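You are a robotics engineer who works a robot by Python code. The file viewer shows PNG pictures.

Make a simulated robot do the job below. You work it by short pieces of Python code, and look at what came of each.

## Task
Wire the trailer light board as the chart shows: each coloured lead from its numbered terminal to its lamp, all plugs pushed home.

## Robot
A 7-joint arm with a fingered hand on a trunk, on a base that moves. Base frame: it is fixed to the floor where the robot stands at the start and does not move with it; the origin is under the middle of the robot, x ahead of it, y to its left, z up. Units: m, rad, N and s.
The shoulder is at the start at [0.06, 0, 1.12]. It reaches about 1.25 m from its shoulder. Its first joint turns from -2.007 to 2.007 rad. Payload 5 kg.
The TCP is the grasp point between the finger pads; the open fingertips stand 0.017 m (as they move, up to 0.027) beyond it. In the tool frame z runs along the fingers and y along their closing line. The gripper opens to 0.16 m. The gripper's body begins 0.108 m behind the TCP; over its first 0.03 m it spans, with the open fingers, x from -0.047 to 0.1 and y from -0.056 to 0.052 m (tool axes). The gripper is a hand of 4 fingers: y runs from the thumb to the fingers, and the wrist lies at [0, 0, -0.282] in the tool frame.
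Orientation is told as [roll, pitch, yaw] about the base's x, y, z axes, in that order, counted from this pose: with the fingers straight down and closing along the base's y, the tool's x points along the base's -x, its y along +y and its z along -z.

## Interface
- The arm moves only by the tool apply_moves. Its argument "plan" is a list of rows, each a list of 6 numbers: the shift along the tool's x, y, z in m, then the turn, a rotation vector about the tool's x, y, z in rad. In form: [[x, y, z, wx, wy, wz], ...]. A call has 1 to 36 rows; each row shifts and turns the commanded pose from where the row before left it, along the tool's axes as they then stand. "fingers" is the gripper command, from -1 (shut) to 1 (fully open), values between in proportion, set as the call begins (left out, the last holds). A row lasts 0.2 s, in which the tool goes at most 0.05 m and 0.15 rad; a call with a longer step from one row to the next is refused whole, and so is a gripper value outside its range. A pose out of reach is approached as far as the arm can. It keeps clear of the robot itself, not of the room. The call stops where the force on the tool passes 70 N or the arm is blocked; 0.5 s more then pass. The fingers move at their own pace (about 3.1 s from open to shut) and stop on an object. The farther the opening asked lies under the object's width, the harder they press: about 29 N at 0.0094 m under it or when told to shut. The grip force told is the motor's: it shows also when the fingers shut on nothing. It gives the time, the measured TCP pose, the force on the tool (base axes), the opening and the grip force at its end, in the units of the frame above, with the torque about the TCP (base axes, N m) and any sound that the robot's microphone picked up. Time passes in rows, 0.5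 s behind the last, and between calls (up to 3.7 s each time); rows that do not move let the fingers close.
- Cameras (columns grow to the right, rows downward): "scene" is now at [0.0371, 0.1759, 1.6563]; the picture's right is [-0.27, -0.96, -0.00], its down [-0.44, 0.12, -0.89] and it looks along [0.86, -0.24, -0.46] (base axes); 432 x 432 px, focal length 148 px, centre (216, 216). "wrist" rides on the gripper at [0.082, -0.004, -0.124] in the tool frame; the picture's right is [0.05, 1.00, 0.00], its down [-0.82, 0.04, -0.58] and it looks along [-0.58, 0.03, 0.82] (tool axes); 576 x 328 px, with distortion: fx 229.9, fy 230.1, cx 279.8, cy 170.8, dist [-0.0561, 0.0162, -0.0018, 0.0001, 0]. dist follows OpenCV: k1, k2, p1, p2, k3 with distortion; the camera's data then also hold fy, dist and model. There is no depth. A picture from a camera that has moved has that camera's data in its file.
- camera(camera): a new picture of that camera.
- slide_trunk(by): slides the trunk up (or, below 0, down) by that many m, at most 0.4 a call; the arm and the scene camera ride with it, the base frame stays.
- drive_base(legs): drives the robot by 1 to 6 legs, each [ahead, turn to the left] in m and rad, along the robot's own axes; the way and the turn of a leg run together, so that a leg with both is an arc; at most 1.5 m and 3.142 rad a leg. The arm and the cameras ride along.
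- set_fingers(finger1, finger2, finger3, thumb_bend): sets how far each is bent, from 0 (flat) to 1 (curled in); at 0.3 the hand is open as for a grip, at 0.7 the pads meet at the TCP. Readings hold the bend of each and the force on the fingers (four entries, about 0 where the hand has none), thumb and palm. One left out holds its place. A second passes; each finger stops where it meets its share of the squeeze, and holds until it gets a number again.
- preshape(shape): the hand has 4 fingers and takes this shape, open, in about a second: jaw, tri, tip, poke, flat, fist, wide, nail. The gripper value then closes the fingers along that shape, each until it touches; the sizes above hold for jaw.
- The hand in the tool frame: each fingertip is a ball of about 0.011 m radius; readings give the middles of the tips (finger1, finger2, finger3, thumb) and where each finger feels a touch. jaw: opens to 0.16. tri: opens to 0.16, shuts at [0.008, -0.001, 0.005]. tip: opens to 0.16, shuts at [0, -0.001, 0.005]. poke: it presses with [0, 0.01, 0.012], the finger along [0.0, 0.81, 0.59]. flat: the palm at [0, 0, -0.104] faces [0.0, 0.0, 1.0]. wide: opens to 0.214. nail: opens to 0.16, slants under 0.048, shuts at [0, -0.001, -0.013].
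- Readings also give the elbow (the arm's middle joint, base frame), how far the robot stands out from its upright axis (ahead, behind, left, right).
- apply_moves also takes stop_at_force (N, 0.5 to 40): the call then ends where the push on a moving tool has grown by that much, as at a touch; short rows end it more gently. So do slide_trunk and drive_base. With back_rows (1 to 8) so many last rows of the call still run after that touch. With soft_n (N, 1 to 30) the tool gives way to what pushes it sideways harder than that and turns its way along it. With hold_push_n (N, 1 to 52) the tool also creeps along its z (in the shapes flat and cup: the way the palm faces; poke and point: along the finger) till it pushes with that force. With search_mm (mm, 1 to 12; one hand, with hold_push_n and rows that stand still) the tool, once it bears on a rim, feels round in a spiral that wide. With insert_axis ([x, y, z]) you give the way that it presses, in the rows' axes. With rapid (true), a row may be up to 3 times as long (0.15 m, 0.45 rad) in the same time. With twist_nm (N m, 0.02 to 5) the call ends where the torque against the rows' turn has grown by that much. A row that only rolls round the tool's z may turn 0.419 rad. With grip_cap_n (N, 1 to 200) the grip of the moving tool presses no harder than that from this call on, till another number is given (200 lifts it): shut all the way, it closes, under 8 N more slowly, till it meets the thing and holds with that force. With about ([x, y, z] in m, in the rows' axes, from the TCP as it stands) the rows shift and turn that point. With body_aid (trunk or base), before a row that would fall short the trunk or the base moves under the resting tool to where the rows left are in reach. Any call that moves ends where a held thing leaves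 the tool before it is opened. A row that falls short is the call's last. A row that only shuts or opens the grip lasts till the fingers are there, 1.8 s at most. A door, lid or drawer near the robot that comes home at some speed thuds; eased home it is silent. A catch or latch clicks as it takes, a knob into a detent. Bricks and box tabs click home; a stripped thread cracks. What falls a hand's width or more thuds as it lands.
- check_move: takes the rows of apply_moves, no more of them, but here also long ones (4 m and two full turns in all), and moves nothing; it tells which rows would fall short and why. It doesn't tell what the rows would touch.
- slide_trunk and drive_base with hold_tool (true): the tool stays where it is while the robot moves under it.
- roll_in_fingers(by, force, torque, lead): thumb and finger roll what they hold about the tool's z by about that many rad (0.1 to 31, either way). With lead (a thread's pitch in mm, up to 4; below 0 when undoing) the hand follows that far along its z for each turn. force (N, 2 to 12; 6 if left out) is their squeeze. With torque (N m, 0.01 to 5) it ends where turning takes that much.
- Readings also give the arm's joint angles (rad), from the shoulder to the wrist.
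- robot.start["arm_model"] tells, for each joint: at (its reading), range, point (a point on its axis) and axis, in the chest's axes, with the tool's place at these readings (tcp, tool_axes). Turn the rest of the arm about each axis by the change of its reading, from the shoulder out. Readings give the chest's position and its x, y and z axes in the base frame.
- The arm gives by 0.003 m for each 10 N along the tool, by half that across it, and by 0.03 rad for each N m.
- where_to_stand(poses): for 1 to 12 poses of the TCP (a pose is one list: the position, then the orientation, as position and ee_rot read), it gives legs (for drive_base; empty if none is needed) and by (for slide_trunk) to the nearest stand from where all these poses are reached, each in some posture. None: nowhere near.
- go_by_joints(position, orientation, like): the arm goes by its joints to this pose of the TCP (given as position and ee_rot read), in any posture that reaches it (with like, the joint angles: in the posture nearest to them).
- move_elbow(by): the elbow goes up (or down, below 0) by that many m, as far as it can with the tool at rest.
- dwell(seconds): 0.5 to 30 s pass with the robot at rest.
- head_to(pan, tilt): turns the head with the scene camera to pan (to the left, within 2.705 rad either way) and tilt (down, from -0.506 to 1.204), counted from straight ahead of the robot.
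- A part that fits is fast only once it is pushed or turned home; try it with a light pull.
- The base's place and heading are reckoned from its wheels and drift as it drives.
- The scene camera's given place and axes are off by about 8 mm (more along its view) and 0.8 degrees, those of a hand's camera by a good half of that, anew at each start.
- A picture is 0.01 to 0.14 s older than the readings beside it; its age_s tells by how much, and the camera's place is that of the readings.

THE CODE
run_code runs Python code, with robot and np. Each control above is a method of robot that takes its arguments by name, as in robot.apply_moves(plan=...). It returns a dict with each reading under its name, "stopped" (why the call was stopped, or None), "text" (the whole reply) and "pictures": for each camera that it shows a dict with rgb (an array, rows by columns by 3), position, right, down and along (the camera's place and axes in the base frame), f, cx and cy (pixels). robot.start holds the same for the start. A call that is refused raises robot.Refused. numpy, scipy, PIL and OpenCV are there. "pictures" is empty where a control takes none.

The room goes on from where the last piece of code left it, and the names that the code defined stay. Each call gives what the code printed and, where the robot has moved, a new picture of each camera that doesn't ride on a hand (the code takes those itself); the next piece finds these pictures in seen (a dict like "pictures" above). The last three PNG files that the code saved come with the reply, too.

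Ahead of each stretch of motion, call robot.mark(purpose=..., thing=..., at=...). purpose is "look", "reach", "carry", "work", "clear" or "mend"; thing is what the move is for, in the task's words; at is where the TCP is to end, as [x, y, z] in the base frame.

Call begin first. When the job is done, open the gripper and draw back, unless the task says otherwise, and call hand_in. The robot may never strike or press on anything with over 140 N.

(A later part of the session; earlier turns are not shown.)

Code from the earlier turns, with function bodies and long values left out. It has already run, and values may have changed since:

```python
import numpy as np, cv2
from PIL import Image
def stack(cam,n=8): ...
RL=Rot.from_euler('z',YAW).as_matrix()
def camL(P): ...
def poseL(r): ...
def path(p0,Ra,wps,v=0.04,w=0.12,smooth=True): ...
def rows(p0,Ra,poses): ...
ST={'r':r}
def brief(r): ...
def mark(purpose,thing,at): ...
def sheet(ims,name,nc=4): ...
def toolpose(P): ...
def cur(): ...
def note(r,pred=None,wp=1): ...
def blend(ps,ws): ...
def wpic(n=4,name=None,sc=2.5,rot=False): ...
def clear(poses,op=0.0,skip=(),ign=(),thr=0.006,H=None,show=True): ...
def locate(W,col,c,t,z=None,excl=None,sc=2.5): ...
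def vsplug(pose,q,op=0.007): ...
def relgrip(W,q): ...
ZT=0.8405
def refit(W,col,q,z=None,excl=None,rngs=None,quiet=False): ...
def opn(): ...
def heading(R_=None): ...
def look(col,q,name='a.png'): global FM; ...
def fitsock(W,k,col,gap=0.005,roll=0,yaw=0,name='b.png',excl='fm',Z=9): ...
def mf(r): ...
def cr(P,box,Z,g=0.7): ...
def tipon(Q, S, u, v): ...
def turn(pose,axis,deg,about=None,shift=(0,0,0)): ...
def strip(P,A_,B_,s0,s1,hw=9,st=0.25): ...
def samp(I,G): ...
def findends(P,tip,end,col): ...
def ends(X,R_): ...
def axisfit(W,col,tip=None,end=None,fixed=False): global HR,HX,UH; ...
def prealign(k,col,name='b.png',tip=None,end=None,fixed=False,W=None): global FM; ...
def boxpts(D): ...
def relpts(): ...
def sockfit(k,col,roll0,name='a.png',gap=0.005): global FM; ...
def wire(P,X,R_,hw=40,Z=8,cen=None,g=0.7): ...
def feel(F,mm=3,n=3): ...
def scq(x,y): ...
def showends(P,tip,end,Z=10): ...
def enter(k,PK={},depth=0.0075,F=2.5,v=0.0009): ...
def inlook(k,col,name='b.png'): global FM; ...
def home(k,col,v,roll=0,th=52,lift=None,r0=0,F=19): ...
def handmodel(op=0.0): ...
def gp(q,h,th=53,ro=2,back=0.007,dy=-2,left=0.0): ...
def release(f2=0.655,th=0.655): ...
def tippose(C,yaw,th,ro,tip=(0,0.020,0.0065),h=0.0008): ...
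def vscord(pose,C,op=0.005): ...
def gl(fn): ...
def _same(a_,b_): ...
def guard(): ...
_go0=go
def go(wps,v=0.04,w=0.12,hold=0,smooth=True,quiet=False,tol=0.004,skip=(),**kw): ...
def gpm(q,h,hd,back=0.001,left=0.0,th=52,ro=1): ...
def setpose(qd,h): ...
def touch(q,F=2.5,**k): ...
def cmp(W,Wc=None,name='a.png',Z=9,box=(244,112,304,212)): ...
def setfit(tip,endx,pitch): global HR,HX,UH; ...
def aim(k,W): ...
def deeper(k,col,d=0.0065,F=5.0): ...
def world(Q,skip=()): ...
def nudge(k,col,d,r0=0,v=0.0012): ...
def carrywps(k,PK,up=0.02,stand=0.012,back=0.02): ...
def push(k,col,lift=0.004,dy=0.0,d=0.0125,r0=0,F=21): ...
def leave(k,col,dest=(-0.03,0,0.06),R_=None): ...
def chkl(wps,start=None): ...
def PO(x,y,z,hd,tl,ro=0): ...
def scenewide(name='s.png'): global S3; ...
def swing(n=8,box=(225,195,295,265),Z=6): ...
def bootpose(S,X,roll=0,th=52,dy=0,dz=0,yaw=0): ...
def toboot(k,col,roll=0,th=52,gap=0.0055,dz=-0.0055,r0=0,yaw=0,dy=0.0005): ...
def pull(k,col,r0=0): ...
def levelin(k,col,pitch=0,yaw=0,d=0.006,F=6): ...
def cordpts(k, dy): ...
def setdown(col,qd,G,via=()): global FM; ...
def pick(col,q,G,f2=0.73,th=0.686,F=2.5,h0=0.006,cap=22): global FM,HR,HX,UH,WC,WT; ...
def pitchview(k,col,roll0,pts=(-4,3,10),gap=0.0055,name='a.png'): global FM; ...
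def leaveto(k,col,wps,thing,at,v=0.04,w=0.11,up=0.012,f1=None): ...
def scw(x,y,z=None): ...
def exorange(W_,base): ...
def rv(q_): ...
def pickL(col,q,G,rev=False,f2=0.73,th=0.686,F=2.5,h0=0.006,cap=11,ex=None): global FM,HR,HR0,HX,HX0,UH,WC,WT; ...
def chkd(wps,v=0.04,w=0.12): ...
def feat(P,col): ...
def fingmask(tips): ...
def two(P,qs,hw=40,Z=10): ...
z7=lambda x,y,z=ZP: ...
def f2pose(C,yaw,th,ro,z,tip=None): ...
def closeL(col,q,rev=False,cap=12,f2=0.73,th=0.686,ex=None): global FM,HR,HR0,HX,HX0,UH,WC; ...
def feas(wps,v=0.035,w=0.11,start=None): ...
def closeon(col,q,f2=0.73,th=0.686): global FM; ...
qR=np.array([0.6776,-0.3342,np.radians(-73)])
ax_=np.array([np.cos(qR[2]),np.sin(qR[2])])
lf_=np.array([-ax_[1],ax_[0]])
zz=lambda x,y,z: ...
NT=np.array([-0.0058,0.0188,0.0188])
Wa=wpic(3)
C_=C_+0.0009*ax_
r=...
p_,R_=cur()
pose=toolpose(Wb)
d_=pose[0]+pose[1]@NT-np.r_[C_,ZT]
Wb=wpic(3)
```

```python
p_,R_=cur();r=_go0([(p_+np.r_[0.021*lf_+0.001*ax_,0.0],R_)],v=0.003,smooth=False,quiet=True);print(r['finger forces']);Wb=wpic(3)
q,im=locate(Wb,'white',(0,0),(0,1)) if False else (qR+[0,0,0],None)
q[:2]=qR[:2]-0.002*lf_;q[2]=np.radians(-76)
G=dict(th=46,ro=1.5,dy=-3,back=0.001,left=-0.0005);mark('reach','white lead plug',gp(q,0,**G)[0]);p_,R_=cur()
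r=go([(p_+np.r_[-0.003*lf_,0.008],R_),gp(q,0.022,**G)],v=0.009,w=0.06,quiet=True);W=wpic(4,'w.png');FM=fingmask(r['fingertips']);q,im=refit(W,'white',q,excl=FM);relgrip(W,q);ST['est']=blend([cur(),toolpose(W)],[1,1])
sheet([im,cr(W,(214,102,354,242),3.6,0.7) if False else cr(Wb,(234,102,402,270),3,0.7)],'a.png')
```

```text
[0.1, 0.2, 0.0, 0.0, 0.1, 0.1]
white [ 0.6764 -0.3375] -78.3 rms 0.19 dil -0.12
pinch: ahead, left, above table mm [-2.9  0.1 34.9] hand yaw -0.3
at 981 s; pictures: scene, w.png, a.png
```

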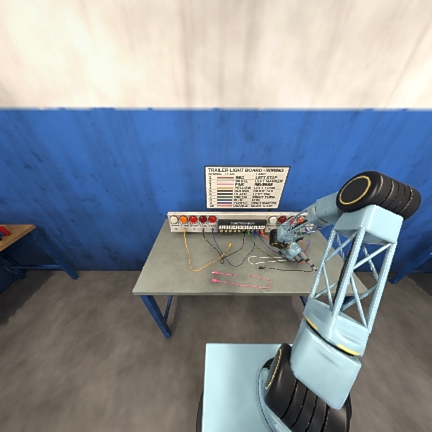

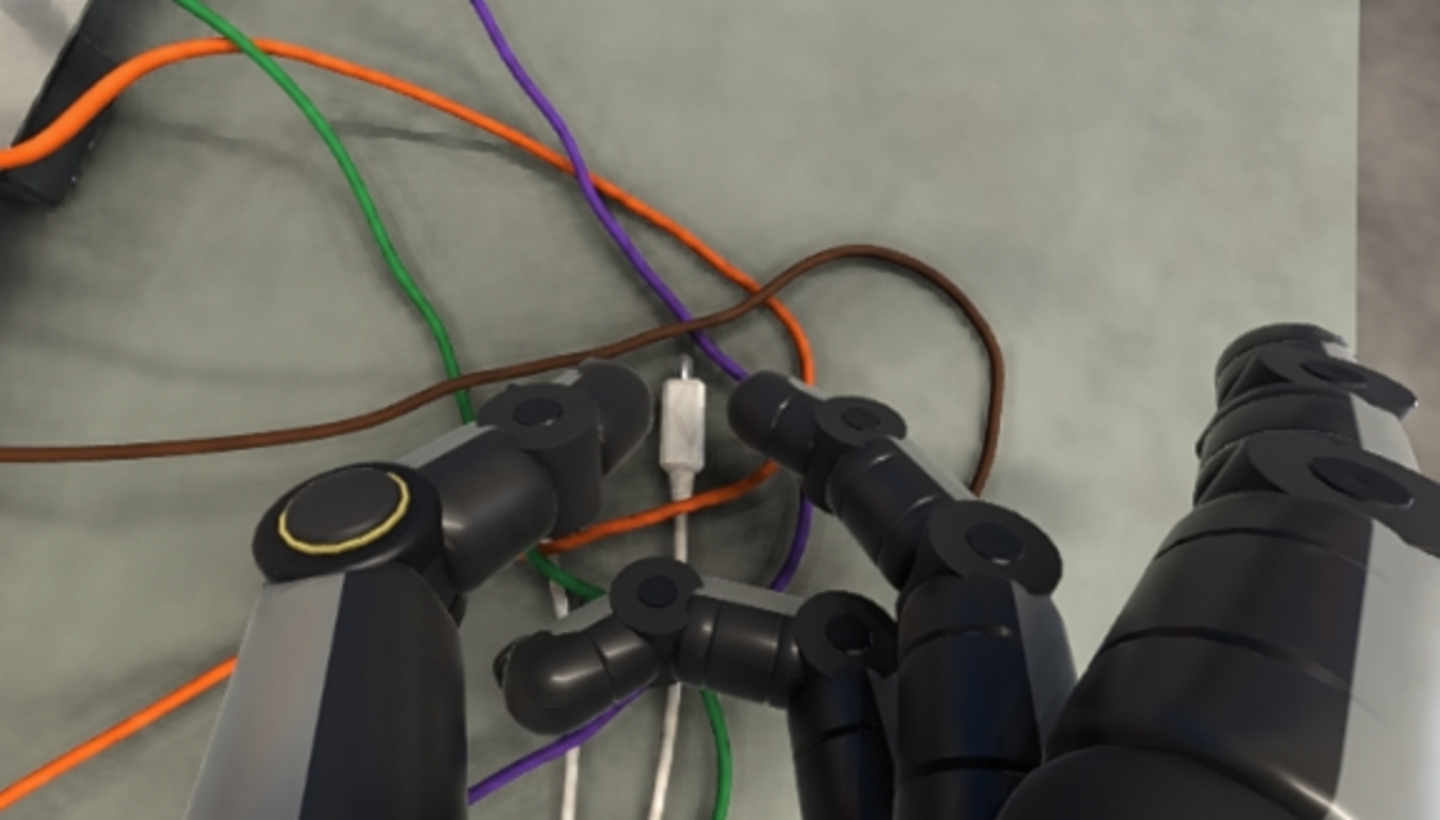

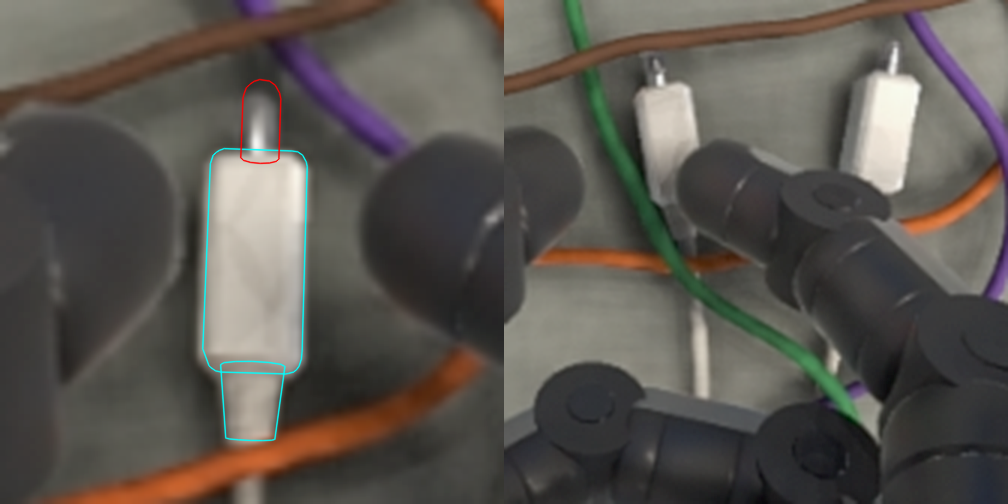

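```python
G=dict(th=47,ro=1.8,dy=-3,back=0.0025,left=0.0008)
q,r=pickL('white',q,G,h0=0.007,cap=12)
```

```text
white [ 0.6755 -0.3381] -78.0 rms 0.19 dil -0.34
pinch: ahead, left, above table mm [-2.4  1.  19.9] hand yaw -3.4
touch 13.6 [0.1, 0.0, 0.0, 0.1, 0.2, 0.0] [-0.3 -0.3  0.8]
touch2 13.6 [0.0, 0.2, 0.0, 0.1, 0.3, 0.0] [0.6 0.1 0.6]
t 987.0 p [ 0.6728 -0.3321  0.8579] F [-0.5 -0.3  1.4] gap 0.1313 grip 2.0 ff [0.0, 2.4, 0.1, 0.0, 2.3, 0.1] q [0.635, 0.794, 0.501, 2.049, 1.391, -1.045, 1.054] stop None ['mean force: [-0.08, -0.08, 1.27]', 'touch: [-, [-0.0013, 0.0068, 0.0048], -, [0.0007, -0.0055, 0.0045]]', 'stops so far: 1, the hardest at 83 N']
   [[0.0293, 0.1253, -0.0148], [0.0002, 0.0162, 0.0062], [-0.0295, -0.0262, -0.0535], [-0.0001, -0.0161, 0.0024]] [0.02, 0.68, 1.0, 0.67]
t 988.0 p [ 0.6732 -0.3319  0.8584] F [1.  0.4 2.3] gap 0.1308 grip 5.7 ff [0.0, 5.0, 0.0, 0.1, 6.5, 0.1] q [0.634, 0.794, 0.501, 2.049, 1.389, -1.044, 1.058] stop None ['mean force: [-0.05, 0.56, 1.91]', 'touch: [-, [-0.001, 0.007, 0.0056], -, [-0.0031, -0.0086, 0.0089]]', 'stops so far: 1, the hardest at 83 N']
   [[0.0293, 0.1253, -0.0148], [0.0004, 0.0151, 0.0055], [-0.0295, -0.0262, -0.0535], [0.0001, -0.0166, 0.0046]] [0.02, 0.68, 1.0, 0.69]
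white [ 0.6749 -0.3375] -81.6 rms 0.26 dil -0.4
pinch: ahead, left, above table mm [-2.4  2.5 13.4] hand yaw 0.4
at 988 s; pictures: scene, a.png
```

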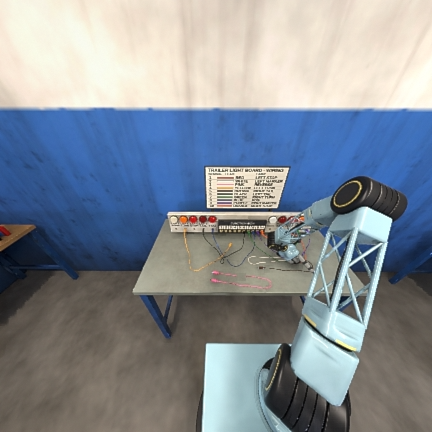

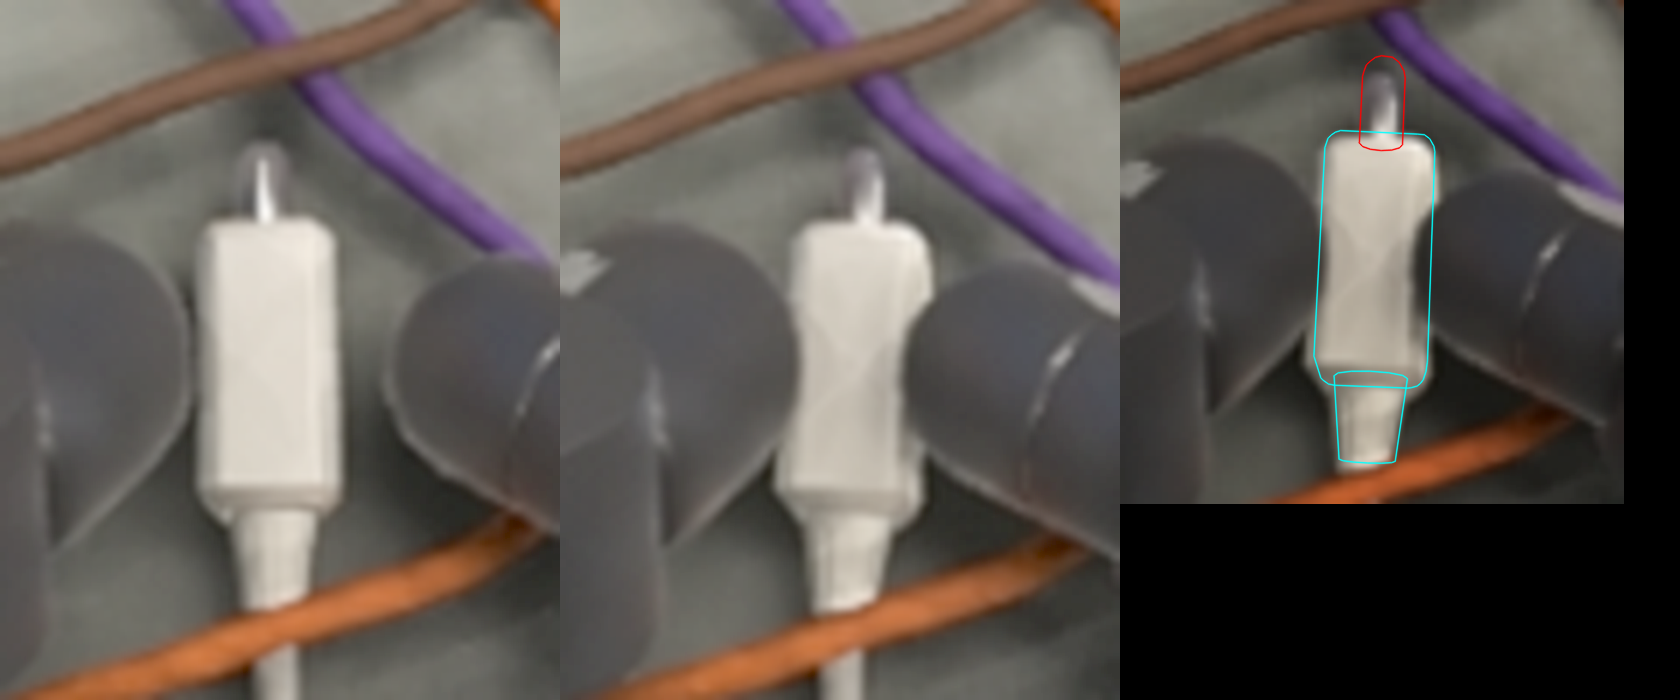

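```python
p_,R_=cur()
wl=[(p_+[0.001,-0.008,0.022],R_),PO(0.68,-0.41,0.94,-76,54),PO(0.685,-0.49,1.06,-66,66),PO(0.69,-0.51,1.24,-48,80),PO(0.70,-0.47,1.42,-28,90)]
print(feas(wl,0.032,0.1));mark('carry','white lead',[0.83,0.53,1.52])
r=go(wl[:1],v=0.01,quiet=True);print(r['finger forces'],r['fingertips']);Wa=wpic(1)
if min(r['finger forces'][1],r['finger forces'][4])>2.5:r=go(wl[1:],v=0.032,w=0.1)
W=wpic(1);S3=camL(stack('scene',2));Image.fromarray(S3['rgb']).crop((190,100,400,310)).resize((1260,1260),Image.BICUBIC).save('s.png');sheet([cr(Wa,(224,102,324,222),6,0.6),cr(W,(224,102,324,222),6,0.6)],'a.png')
```

```text
(True, 22, 'every row is in reach')
[0.0, 5.0, 0.1, 0.0, 4.6, 0.0] [[0.0293, 0.1253, -0.0148], [0.0004, 0.0151, 0.0055], [-0.0295, -0.0262, -0.0535], [0.0001, -0.0166, 0.0046]]
t 994.1 p [ 0.7005 -0.47    1.4211] F [ 0.   0.  -0.2] gap 0.1306 grip 5.1 ff [0.0, 4.9, 0.1, 0.0, 4.6, 0.1] q [1.267, 0.089, 0.562, 2.012, -0.435, -0.548, 1.901] stop None ['touch: [-, [-0.0021, 0.0075, 0.0062], -, [-0.0022, -0.0065, 0.0068]]', "joints allow a turn about the tool's z of: [1.571, -4.887]", 'stops so far: 1, the hardest at 83 N']
  est [ 0.7002 -0.4695  1.4201] err [0.0005 0.     0.0011] 0.0032
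at 995 s; pictures: scene, s.png, a.png
```

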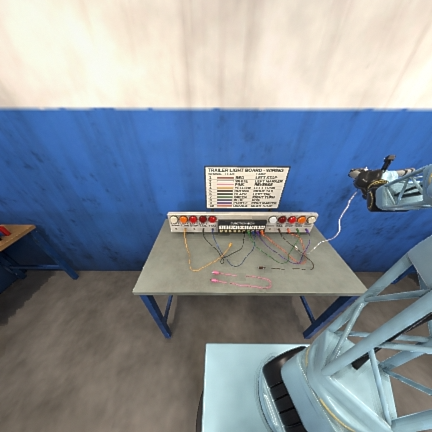

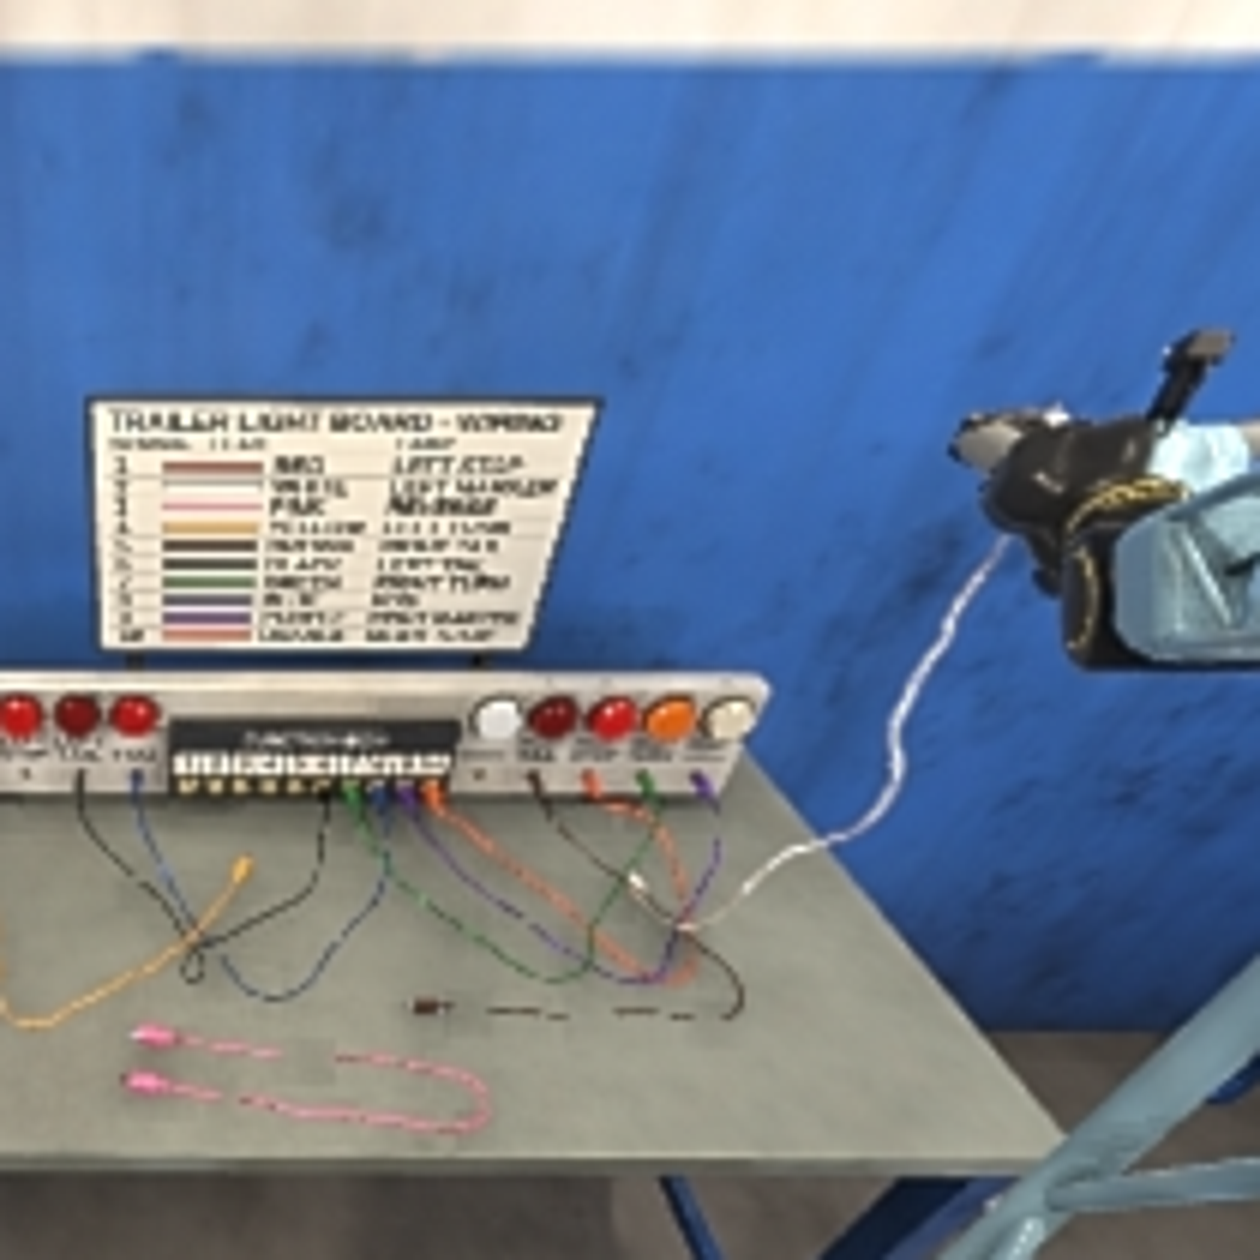

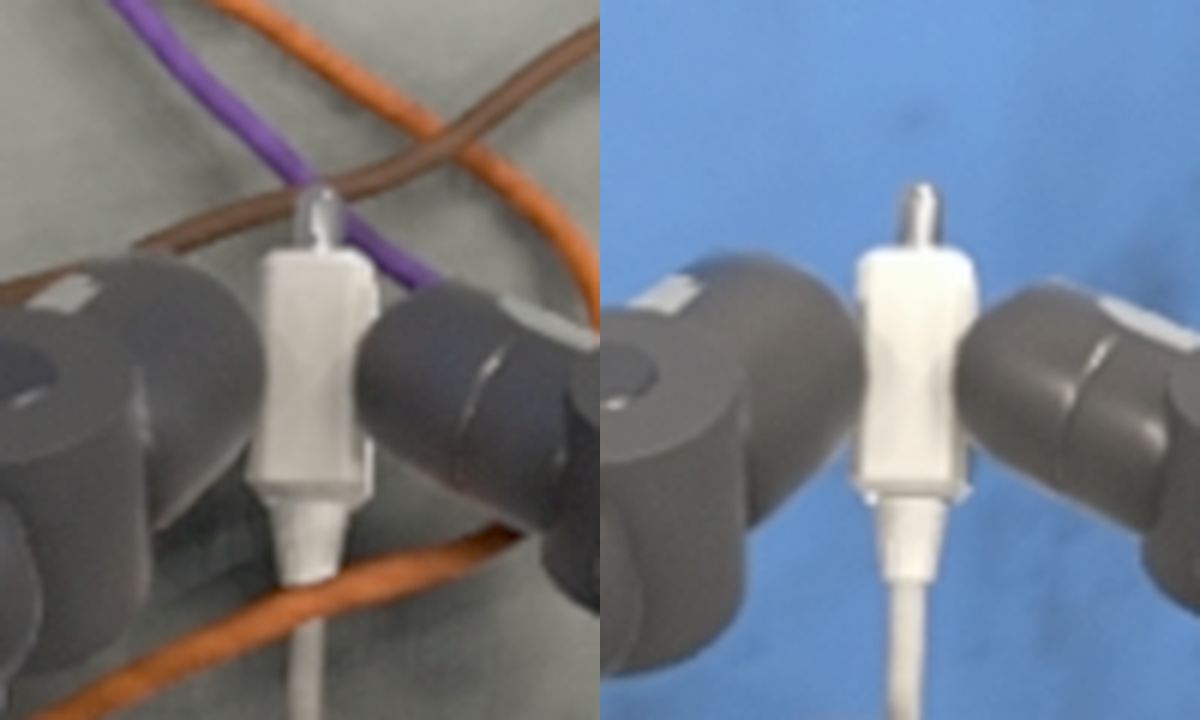

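```python
def trap(p0,Ra,wps,n,nr=8):
    fine=[(p0,Ra)]+path(p0,Ra,wps,0.002,0.01,smooth=False);vel=np.minimum(1,np.minimum((np.arange(n)+.5)/nr,(n-np.arange(n)-.5)/nr));ts=np.cumsum(vel)/vel.sum()
    return [fine[int(round(t*(len(fine)-1)))] for t in ts]
def runposes(ps,**kw):
    guard();p0,Ra=cur();assert clear(ps,0.004,show=False)>0.0
    r=robot.apply_moves(plan=rows(p0,Ra,ps),**kw);note(r,ps[-1] if (not r['stopped'] and np.linalg.norm(poseL(r)[0]-ps[-1][0])<0.004) else None,1);brief(r);return r
def okrows(ps):
    t_=robot.check_move(plan=rows(*cur(),ps))['text'].split('\nfingertips')[0];return t_.startswith('every row'),t_[:200]
qd=np.array([0.795,0.172,np.radians(-12)])
w1=[PO(0.745,-0.43,1.54,-36,94),PO(0.785,-0.40,1.62,-42,95)]
w2=[PO(0.79,-0.11,1.62,-48,95),PO(0.80,0.2,1.62,-30,95),PO(0.82,0.42,1.61,-4,96),PO(0.835,0.53,1.57,10,96)]
w3=[PO(0.83,0.53,1.50,10,92),PO(0.75,0.53,1.40,8,80),PO(0.665,0.49,1.28,4,68),PO(0.635,0.39,1.15,-6,60),PO(0.665,0.27,1.01,-16,52),PO(0.74,0.19,0.91,-16,48),setpose(qd,0.012)]
ok,t_=okrows(path(*cur(),w1+w2+w3,0.08,0.25,smooth=False));print(ok,t_)
if ok:
    r=go(w1,v=0.03,w=0.1);Sa=camL(stack('scene',1))
    if np.linalg.norm(r['force'])<1.6 and r['finger forces'][1]>3:
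        ps=trap(*cur(),w2,35);ok,t_=okrows(ps);print(ok,t_)
        if ok:
            r=runposes(ps);Sb=camL(stack('scene',1));ok,n_,t_=feas(w3,0.032,0.1);print(ok,n_,t_)
            if ok and r['finger forces'][1]>3:r=go(w3,v=0.032,w=0.1)
    W=wpic(1,'w.png');scenewide()
```

```text
True every row is in reach
t 998.1 p [ 0.7837 -0.4005  1.6197] F [ 0.5 -0.2  0.1] gap 0.1305 grip 4.5 ff [0.0, 4.8, 0.1, 0.0, 4.5, 0.0] q [0.904, 0.079, 0.536, 1.634, 0.998, -0.422, 0.534] stop None ['touch: [-, [-0.0015, 0.0079, 0.0056], -, [-0.0022, -0.0058, 0.0068]]', "joints allow a turn about the tool's z of: [2.443, -3.491]", 'stops so far: 1, the hardest at 83 N']
  est [ 0.7844 -0.4001  1.6197] err [-0.0013 -0.0005 -0.0003] 0.0074
True every row is in reach
t 1006.8 p [0.8366 0.53   1.5713] F [-0.9 -0.7  0.1] gap 0.1302 grip 4.9 ff [0.0, 4.6, 0.0, 0.0, 4.3, 0.0] q [-0.093, 0.576, 1.126, 1.354, 0.901, -1.012, 0.127] stop None ['touch: [-, [-0.0011, 0.0071, 0.0063], -, [-0.0025, -0.006, 0.0069]]', "joints allow a turn about the tool's z of: [3.84, -3.316]", 'stops so far: 1, the hardest at 83 N']
True 31 every row is in reach
t 1011.6 p [0.6615 0.481  1.2708] F [-0.2  0.1  0.2] gap 0.1285 grip 0.1 ff [0.0, 0.1, 0.1, 0.0, 0.0, 0.1] q [0.002, 0.51, 1.253, 1.915, 1.318, -1.267, 0.375] stop stopped in row 14: the held thing left the tool; the commanded pose is now the measured one ["joints allow a turn about the tool's z of: [2.967, -3.316]", 'heard: thud', 'stops so far: 1, the hardest at 83 N', 'stopped in row 14: the held thing left the tool; the commanded pose is now the measured one']
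  est [0.6629 0.4809 1.271 ] err [-0.1273  0.3074  0.4014] 0.4427
at 1012 s; pictures: scene, w.png, s.png
```

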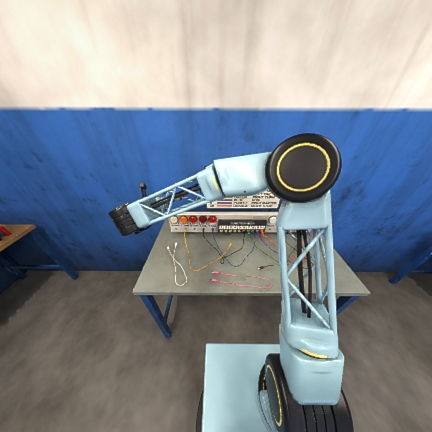

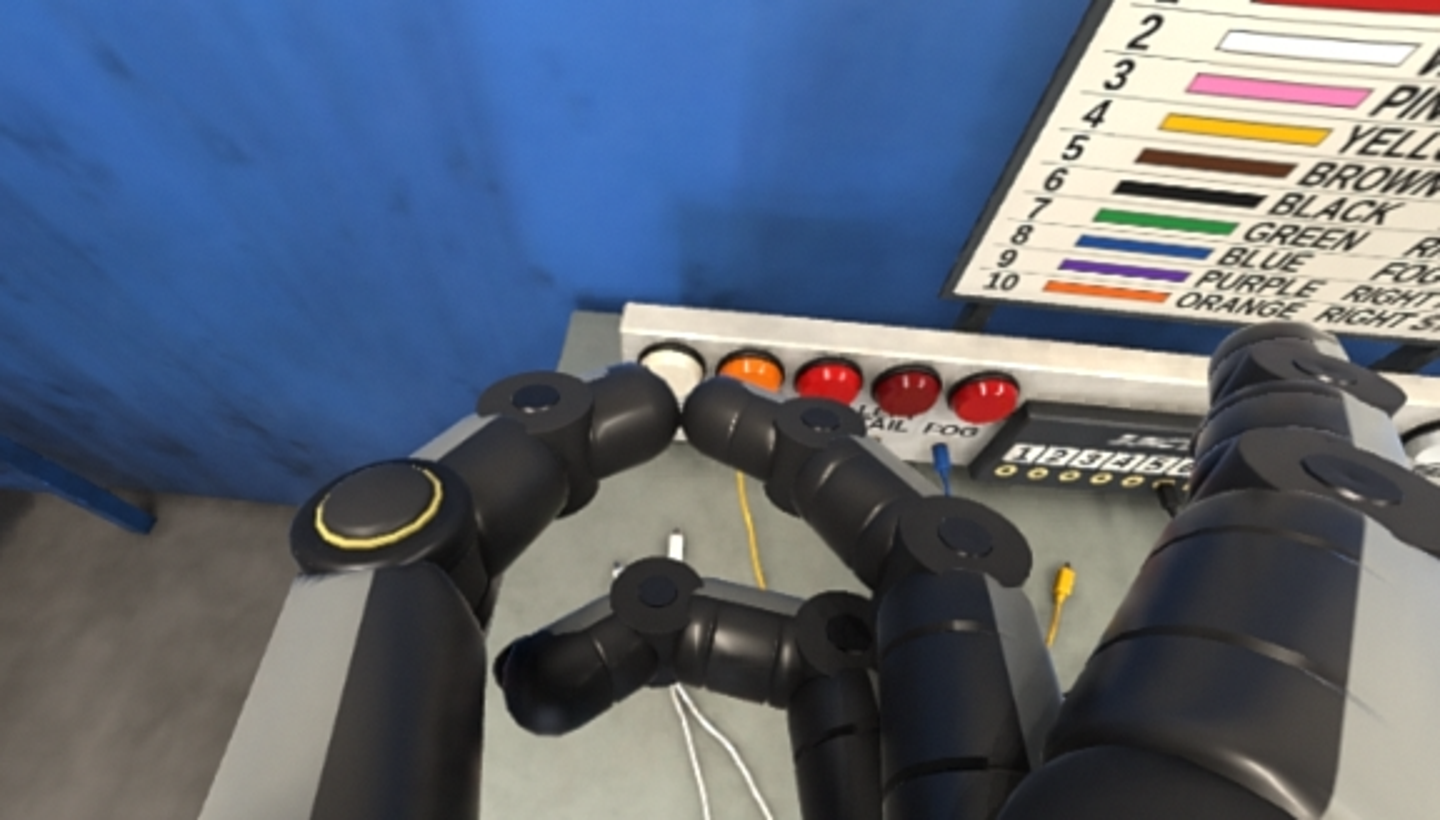

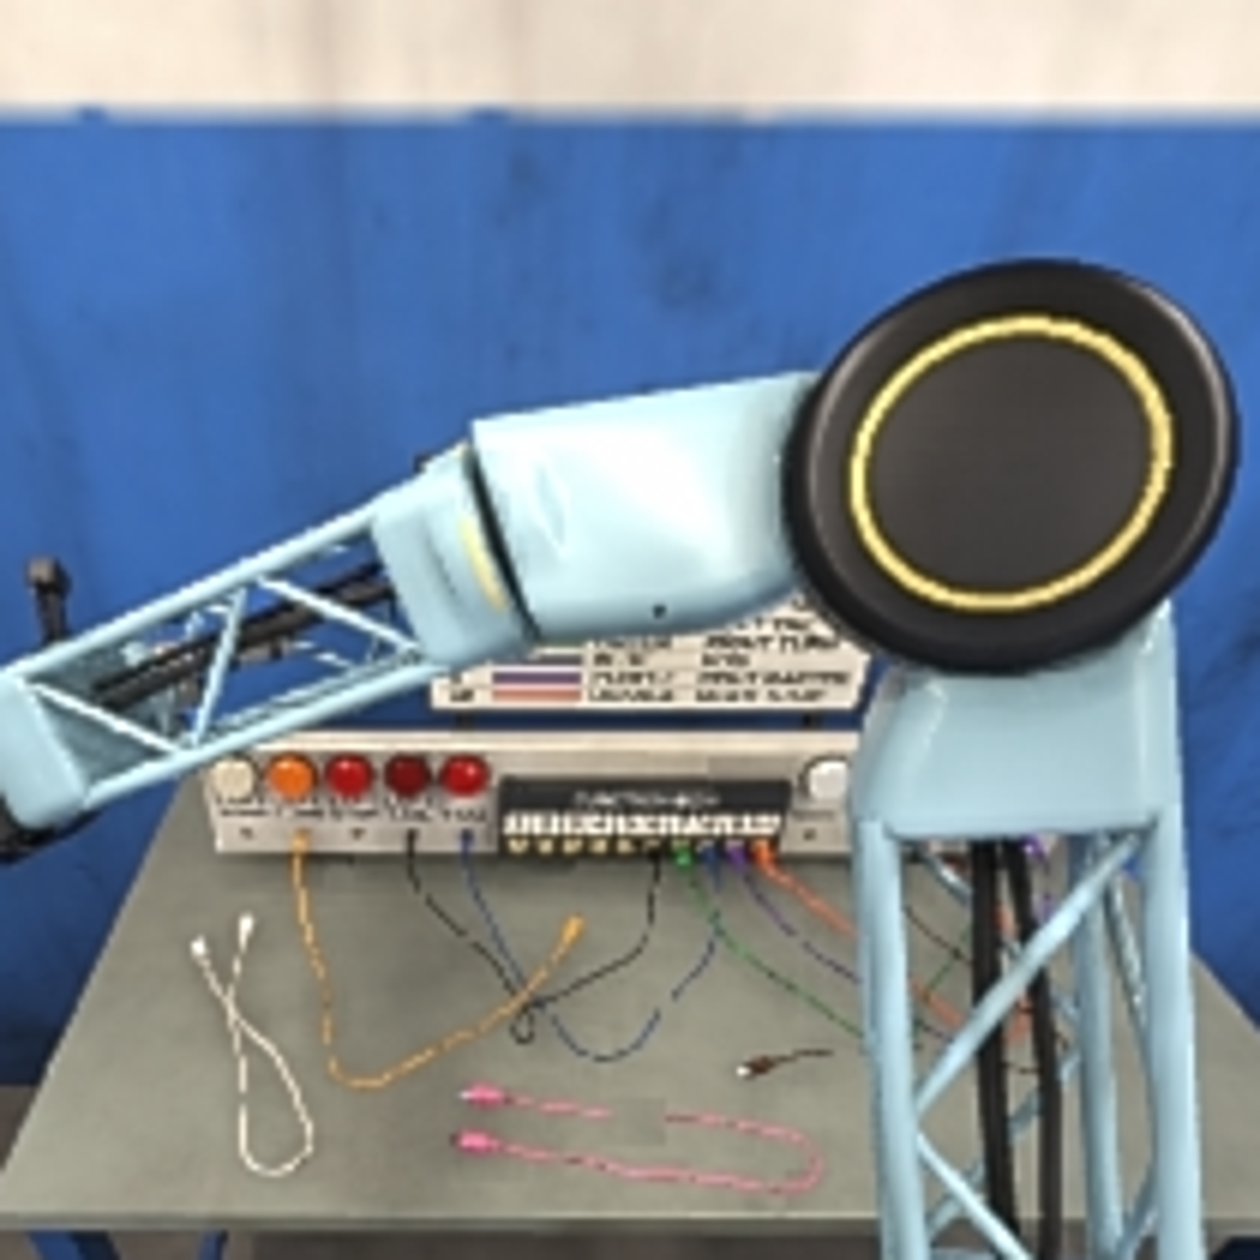

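```python
sheet([np.array(Image.fromarray(P['rgb']).crop((135,190,345,300)).resize((840,440),Image.BICUBIC)) for P in(Sa,Sb)],'b.png')
qT=np.r_[scw(246,925),np.radians(5)];print(qT,scw(199,948))
G=dict(th=54,ro=2,dy=-6,back=0.007);mark('mend','white lead plug for LEFT MARKER',gp(qT,0,**G)[0])
r=release(0.652,0.652)
wl=[PO(0.73,0.49,1.08,2,58),gp(qT,0.065,**G)];print(feas(wl,0.04,0.11));r=go(wl,v=0.04,w=0.11,grip_cap_n=22);W=wpic(4,'w.png');print(r['bend'])
```

```text
[0.7956 0.4902 0.0873] [0.7588 0.5374]
(True, 12, 'every row is in reach')
t 1015.7 p [0.7853 0.4877 0.9219] F [0.3 0.1 0. ] gap 0.1375 grip 0.1 ff [0.1, 0.0, 0.0, 0.0, 0.0, 0.0] q [-0.154, 1.049, 0.941, 1.751, 1.035, -1.194, 0.567] stop None ["joints allow a turn about the tool's z of: [3.142, -3.84]", 'stops so far: 1, the hardest at 83 N']
  est [0.7847 0.4876 0.9222] err [ 0.0012  0.0002 -0.0003] 0.0031
[0.01, 0.65, 1.0, 0.65]
at 1016 s; pictures: scene, b.png, w.png
```

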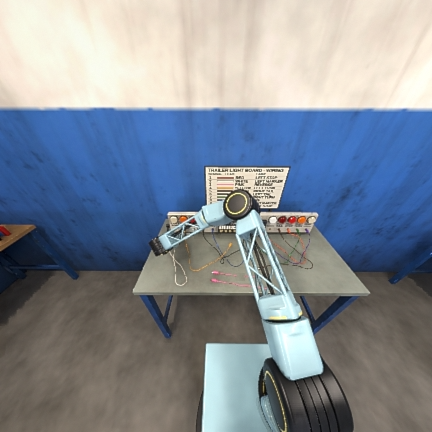

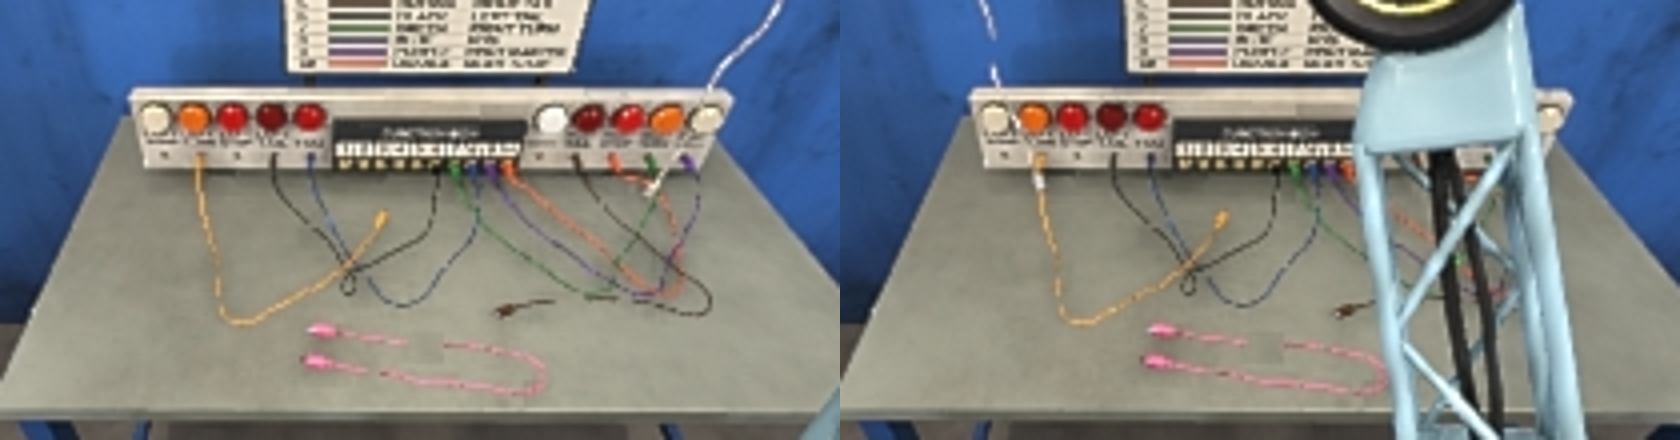

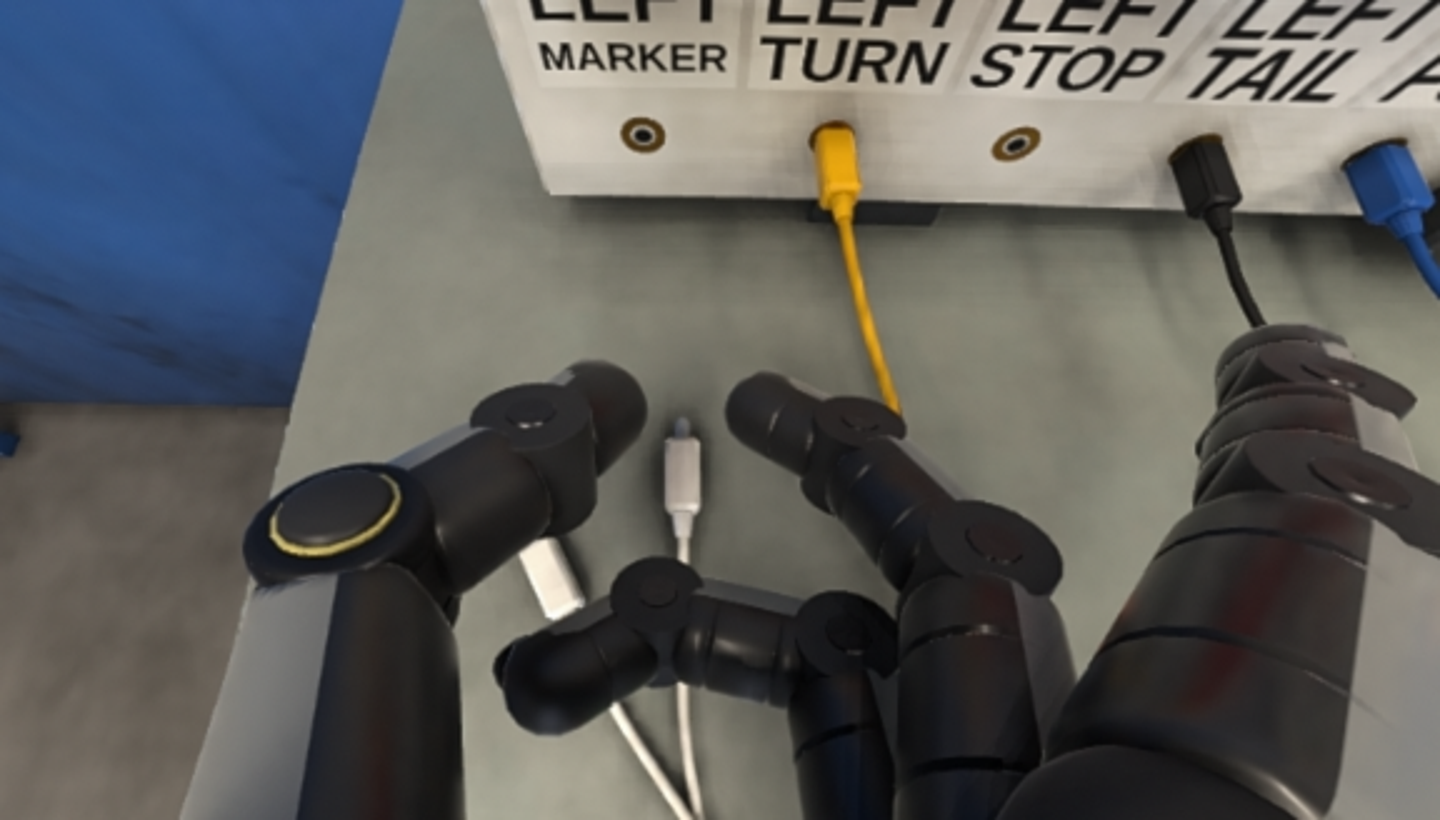

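```python
FM=fingmask(ST['r']['fingertips']);q,im=locate(W,'white',(682,474),(682,418),excl=FM);relgrip(W,q);qWH,im2=locate(W,'white',(551,577),(527,530),excl=FM)
G=dict(th=52,ro=2,dy=-5,back=0.007);mark('reach','white lead plug for LEFT MARKER',gp(q,0,**G)[0]);print(vsplug(gp(q,0,**G),qWH),vscord(gp(q,0,**G),cordpts('LTu',-0.03)));sheet([im,im2],'b.png')
q,r=pick('white',q,G,h0=0.007)
```

```text
white [0.7902 0.4909] 1.2 rms 0.11 dil 0.06
pinch: ahead, left, above table mm [-1.  -1.3 79. ] hand yaw -1.9
white [0.7514 0.5389] 28.7 rms 0.34 dil -0.55
{'f3': 6.6, 'th': 7.3} {'f1': 51.6, 'f2': 33.9, 'f3': 68.7}
white [0.7927 0.4921] 1.0 rms 0.19 dil -0.41
pinch: ahead, left, above table mm [-8.8 -0.6 19.5] hand yaw -4.6
touch 12.7 [0.0, 0.7, 0.1, 0.0, 0.2, 0.1] [0.2 0.8 1.2]
t 1021.1 p [0.7826 0.4904 0.8567] F [-0.1 -1.1  0.6] gap 0.1308 grip 4.8 ff [0.0, 4.4, 0.0, 0.0, 4.0, 0.1] q [-0.195, 1.147, 0.904, 1.7, 1.026, -1.229, 0.62] stop None ['mean force: [-0.24, 0.04, 1.64]', 'touch: [-, [-0.0005, 0.008, 0.004], -, [0.0006, -0.0051, 0.0053]]', 'stops so far: 1, the hardest at 83 N']
   [[0.0299, 0.1261, -0.016], [-0.0002, 0.0165, 0.0059], [-0.0295, -0.0262, -0.0535], [0.0002, -0.0162, 0.0029]] [0.01, 0.67, 1.0, 0.67]
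t 1022.2 p [0.7798 0.4913 0.8576] F [0.7 0.8 2.1] gap 0.1321 grip 8.1 ff [0.0, 6.1, 0.1, 0.1, 8.7, 0.0] q [-0.195, 1.145, 0.906, 1.703, 1.025, -1.229, 0.621] stop None ['mean force: [-0.5, -0.19, 1.84]', 'touch: [-, [-0.001, 0.007, 0.0064], -, [-0.0022, -0.0083, 0.0103]]', 'stops so far: 1, the hardest at 83 N']
   [[0.0299, 0.1261, -0.016], [0.0, 0.0147, 0.0057], [-0.0295, -0.0262, -0.0535], [0.0001, -0.0165, 0.0058]] [0.01, 0.68, 1.0, 0.7]
pinch: ahead, left, above table mm [-7.8  2.1 14.2] hand yaw 0.3
white [0.7928 0.4903] -4.4 rms 0.22 dil -0.44
ends [276.9 127.8] [274.5 192. ] len 64.21 slide,side [-1.1  0.1] yaw,pitch [ 0.3 -2.4]
at 1022 s; pictures: scene, b.png, a.png
```

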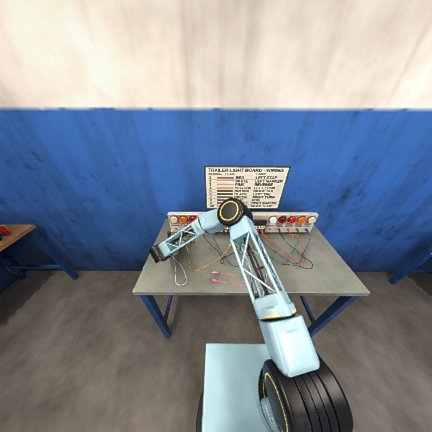

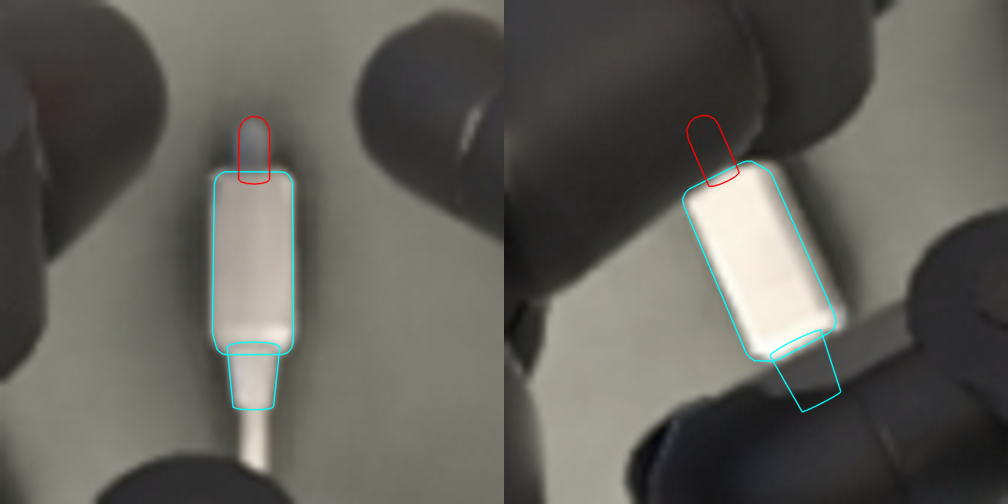

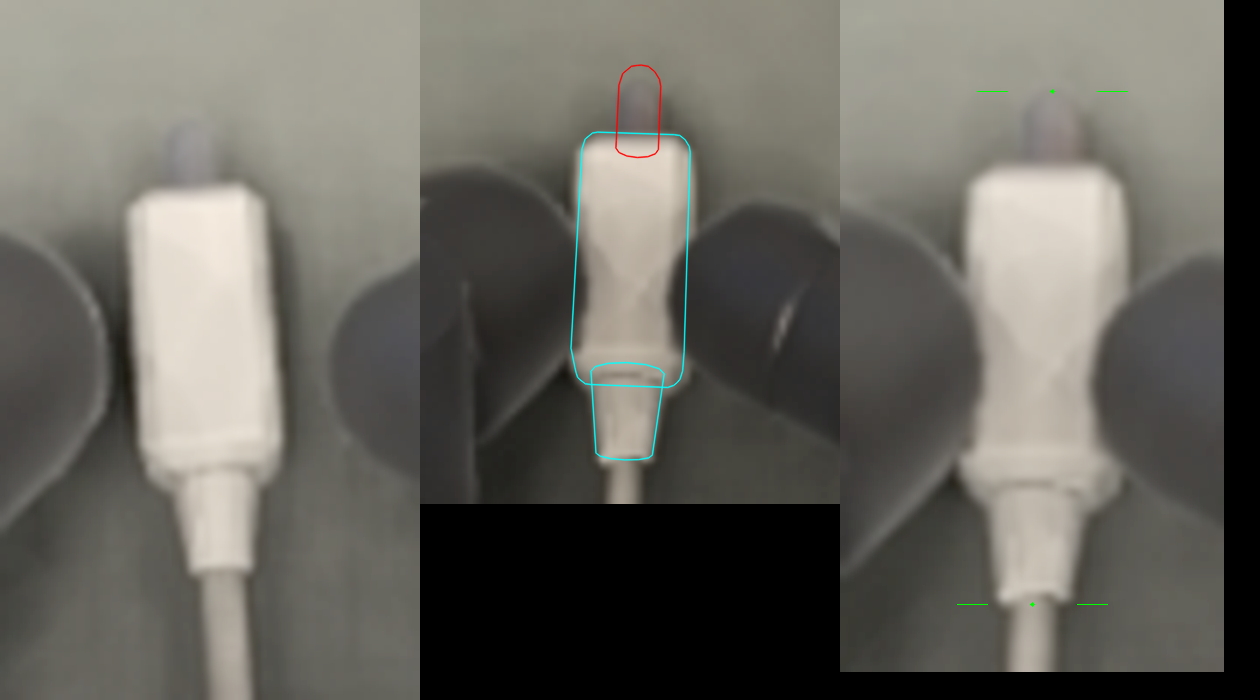

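```python
k='LM';col='white';PK=dict(pitch=1)
setfit(np.array([276.9,127.8]),274.5,0)
wp_=carrywps(k,PK,0.016,stand=0.014,back=0.008);mark('carry','white lead plug to LEFT MARKER',wp_[-1][0]);print(feas(wp_,0.012,0.07))
r=go(wp_,v=0.012,w=0.07);FM=fingmask(r['fingertips']);W=wpic(6,'w.png');aim(k,W);cmp(W)
```

```text
slide,side [-2.  0.] yaw 0.3 (array([276.9, 127.8]), array([274.5   , 193.1098]))
(True, 12, 'every row is in reach')
t 1024.8 p [0.8597 0.5064 0.9043] F [-0.3 -0.4 -0.3] gap 0.132 grip 6.3 ff [0.0, 6.2, 0.1, 0.0, 6.0, 0.0] q [-0.178, 1.129, 0.906, 1.541, 1.044, -1.089, 0.435] stop None ['touch: [-, [-0.0008, 0.0074, 0.0054], -, [-0.0026, -0.0059, 0.0071]]', "joints allow a turn about the tool's z of: [3.142, -3.665]", 'stops so far: 1, the hardest at 83 N']
  est [0.861  0.507  0.9045] err [-0.0013 -0.0015 -0.0002] 0.0086
reg ['LM', 'LS'] res 0.04 shift mm [-0.6 -0.5 -0.4]
tip-socket mm [-13.5  -1.6  -0.1] yaw,pitch [-0.3  1.1] tilt 53.0
at 1025 s; pictures: scene, w.png, a.png
```

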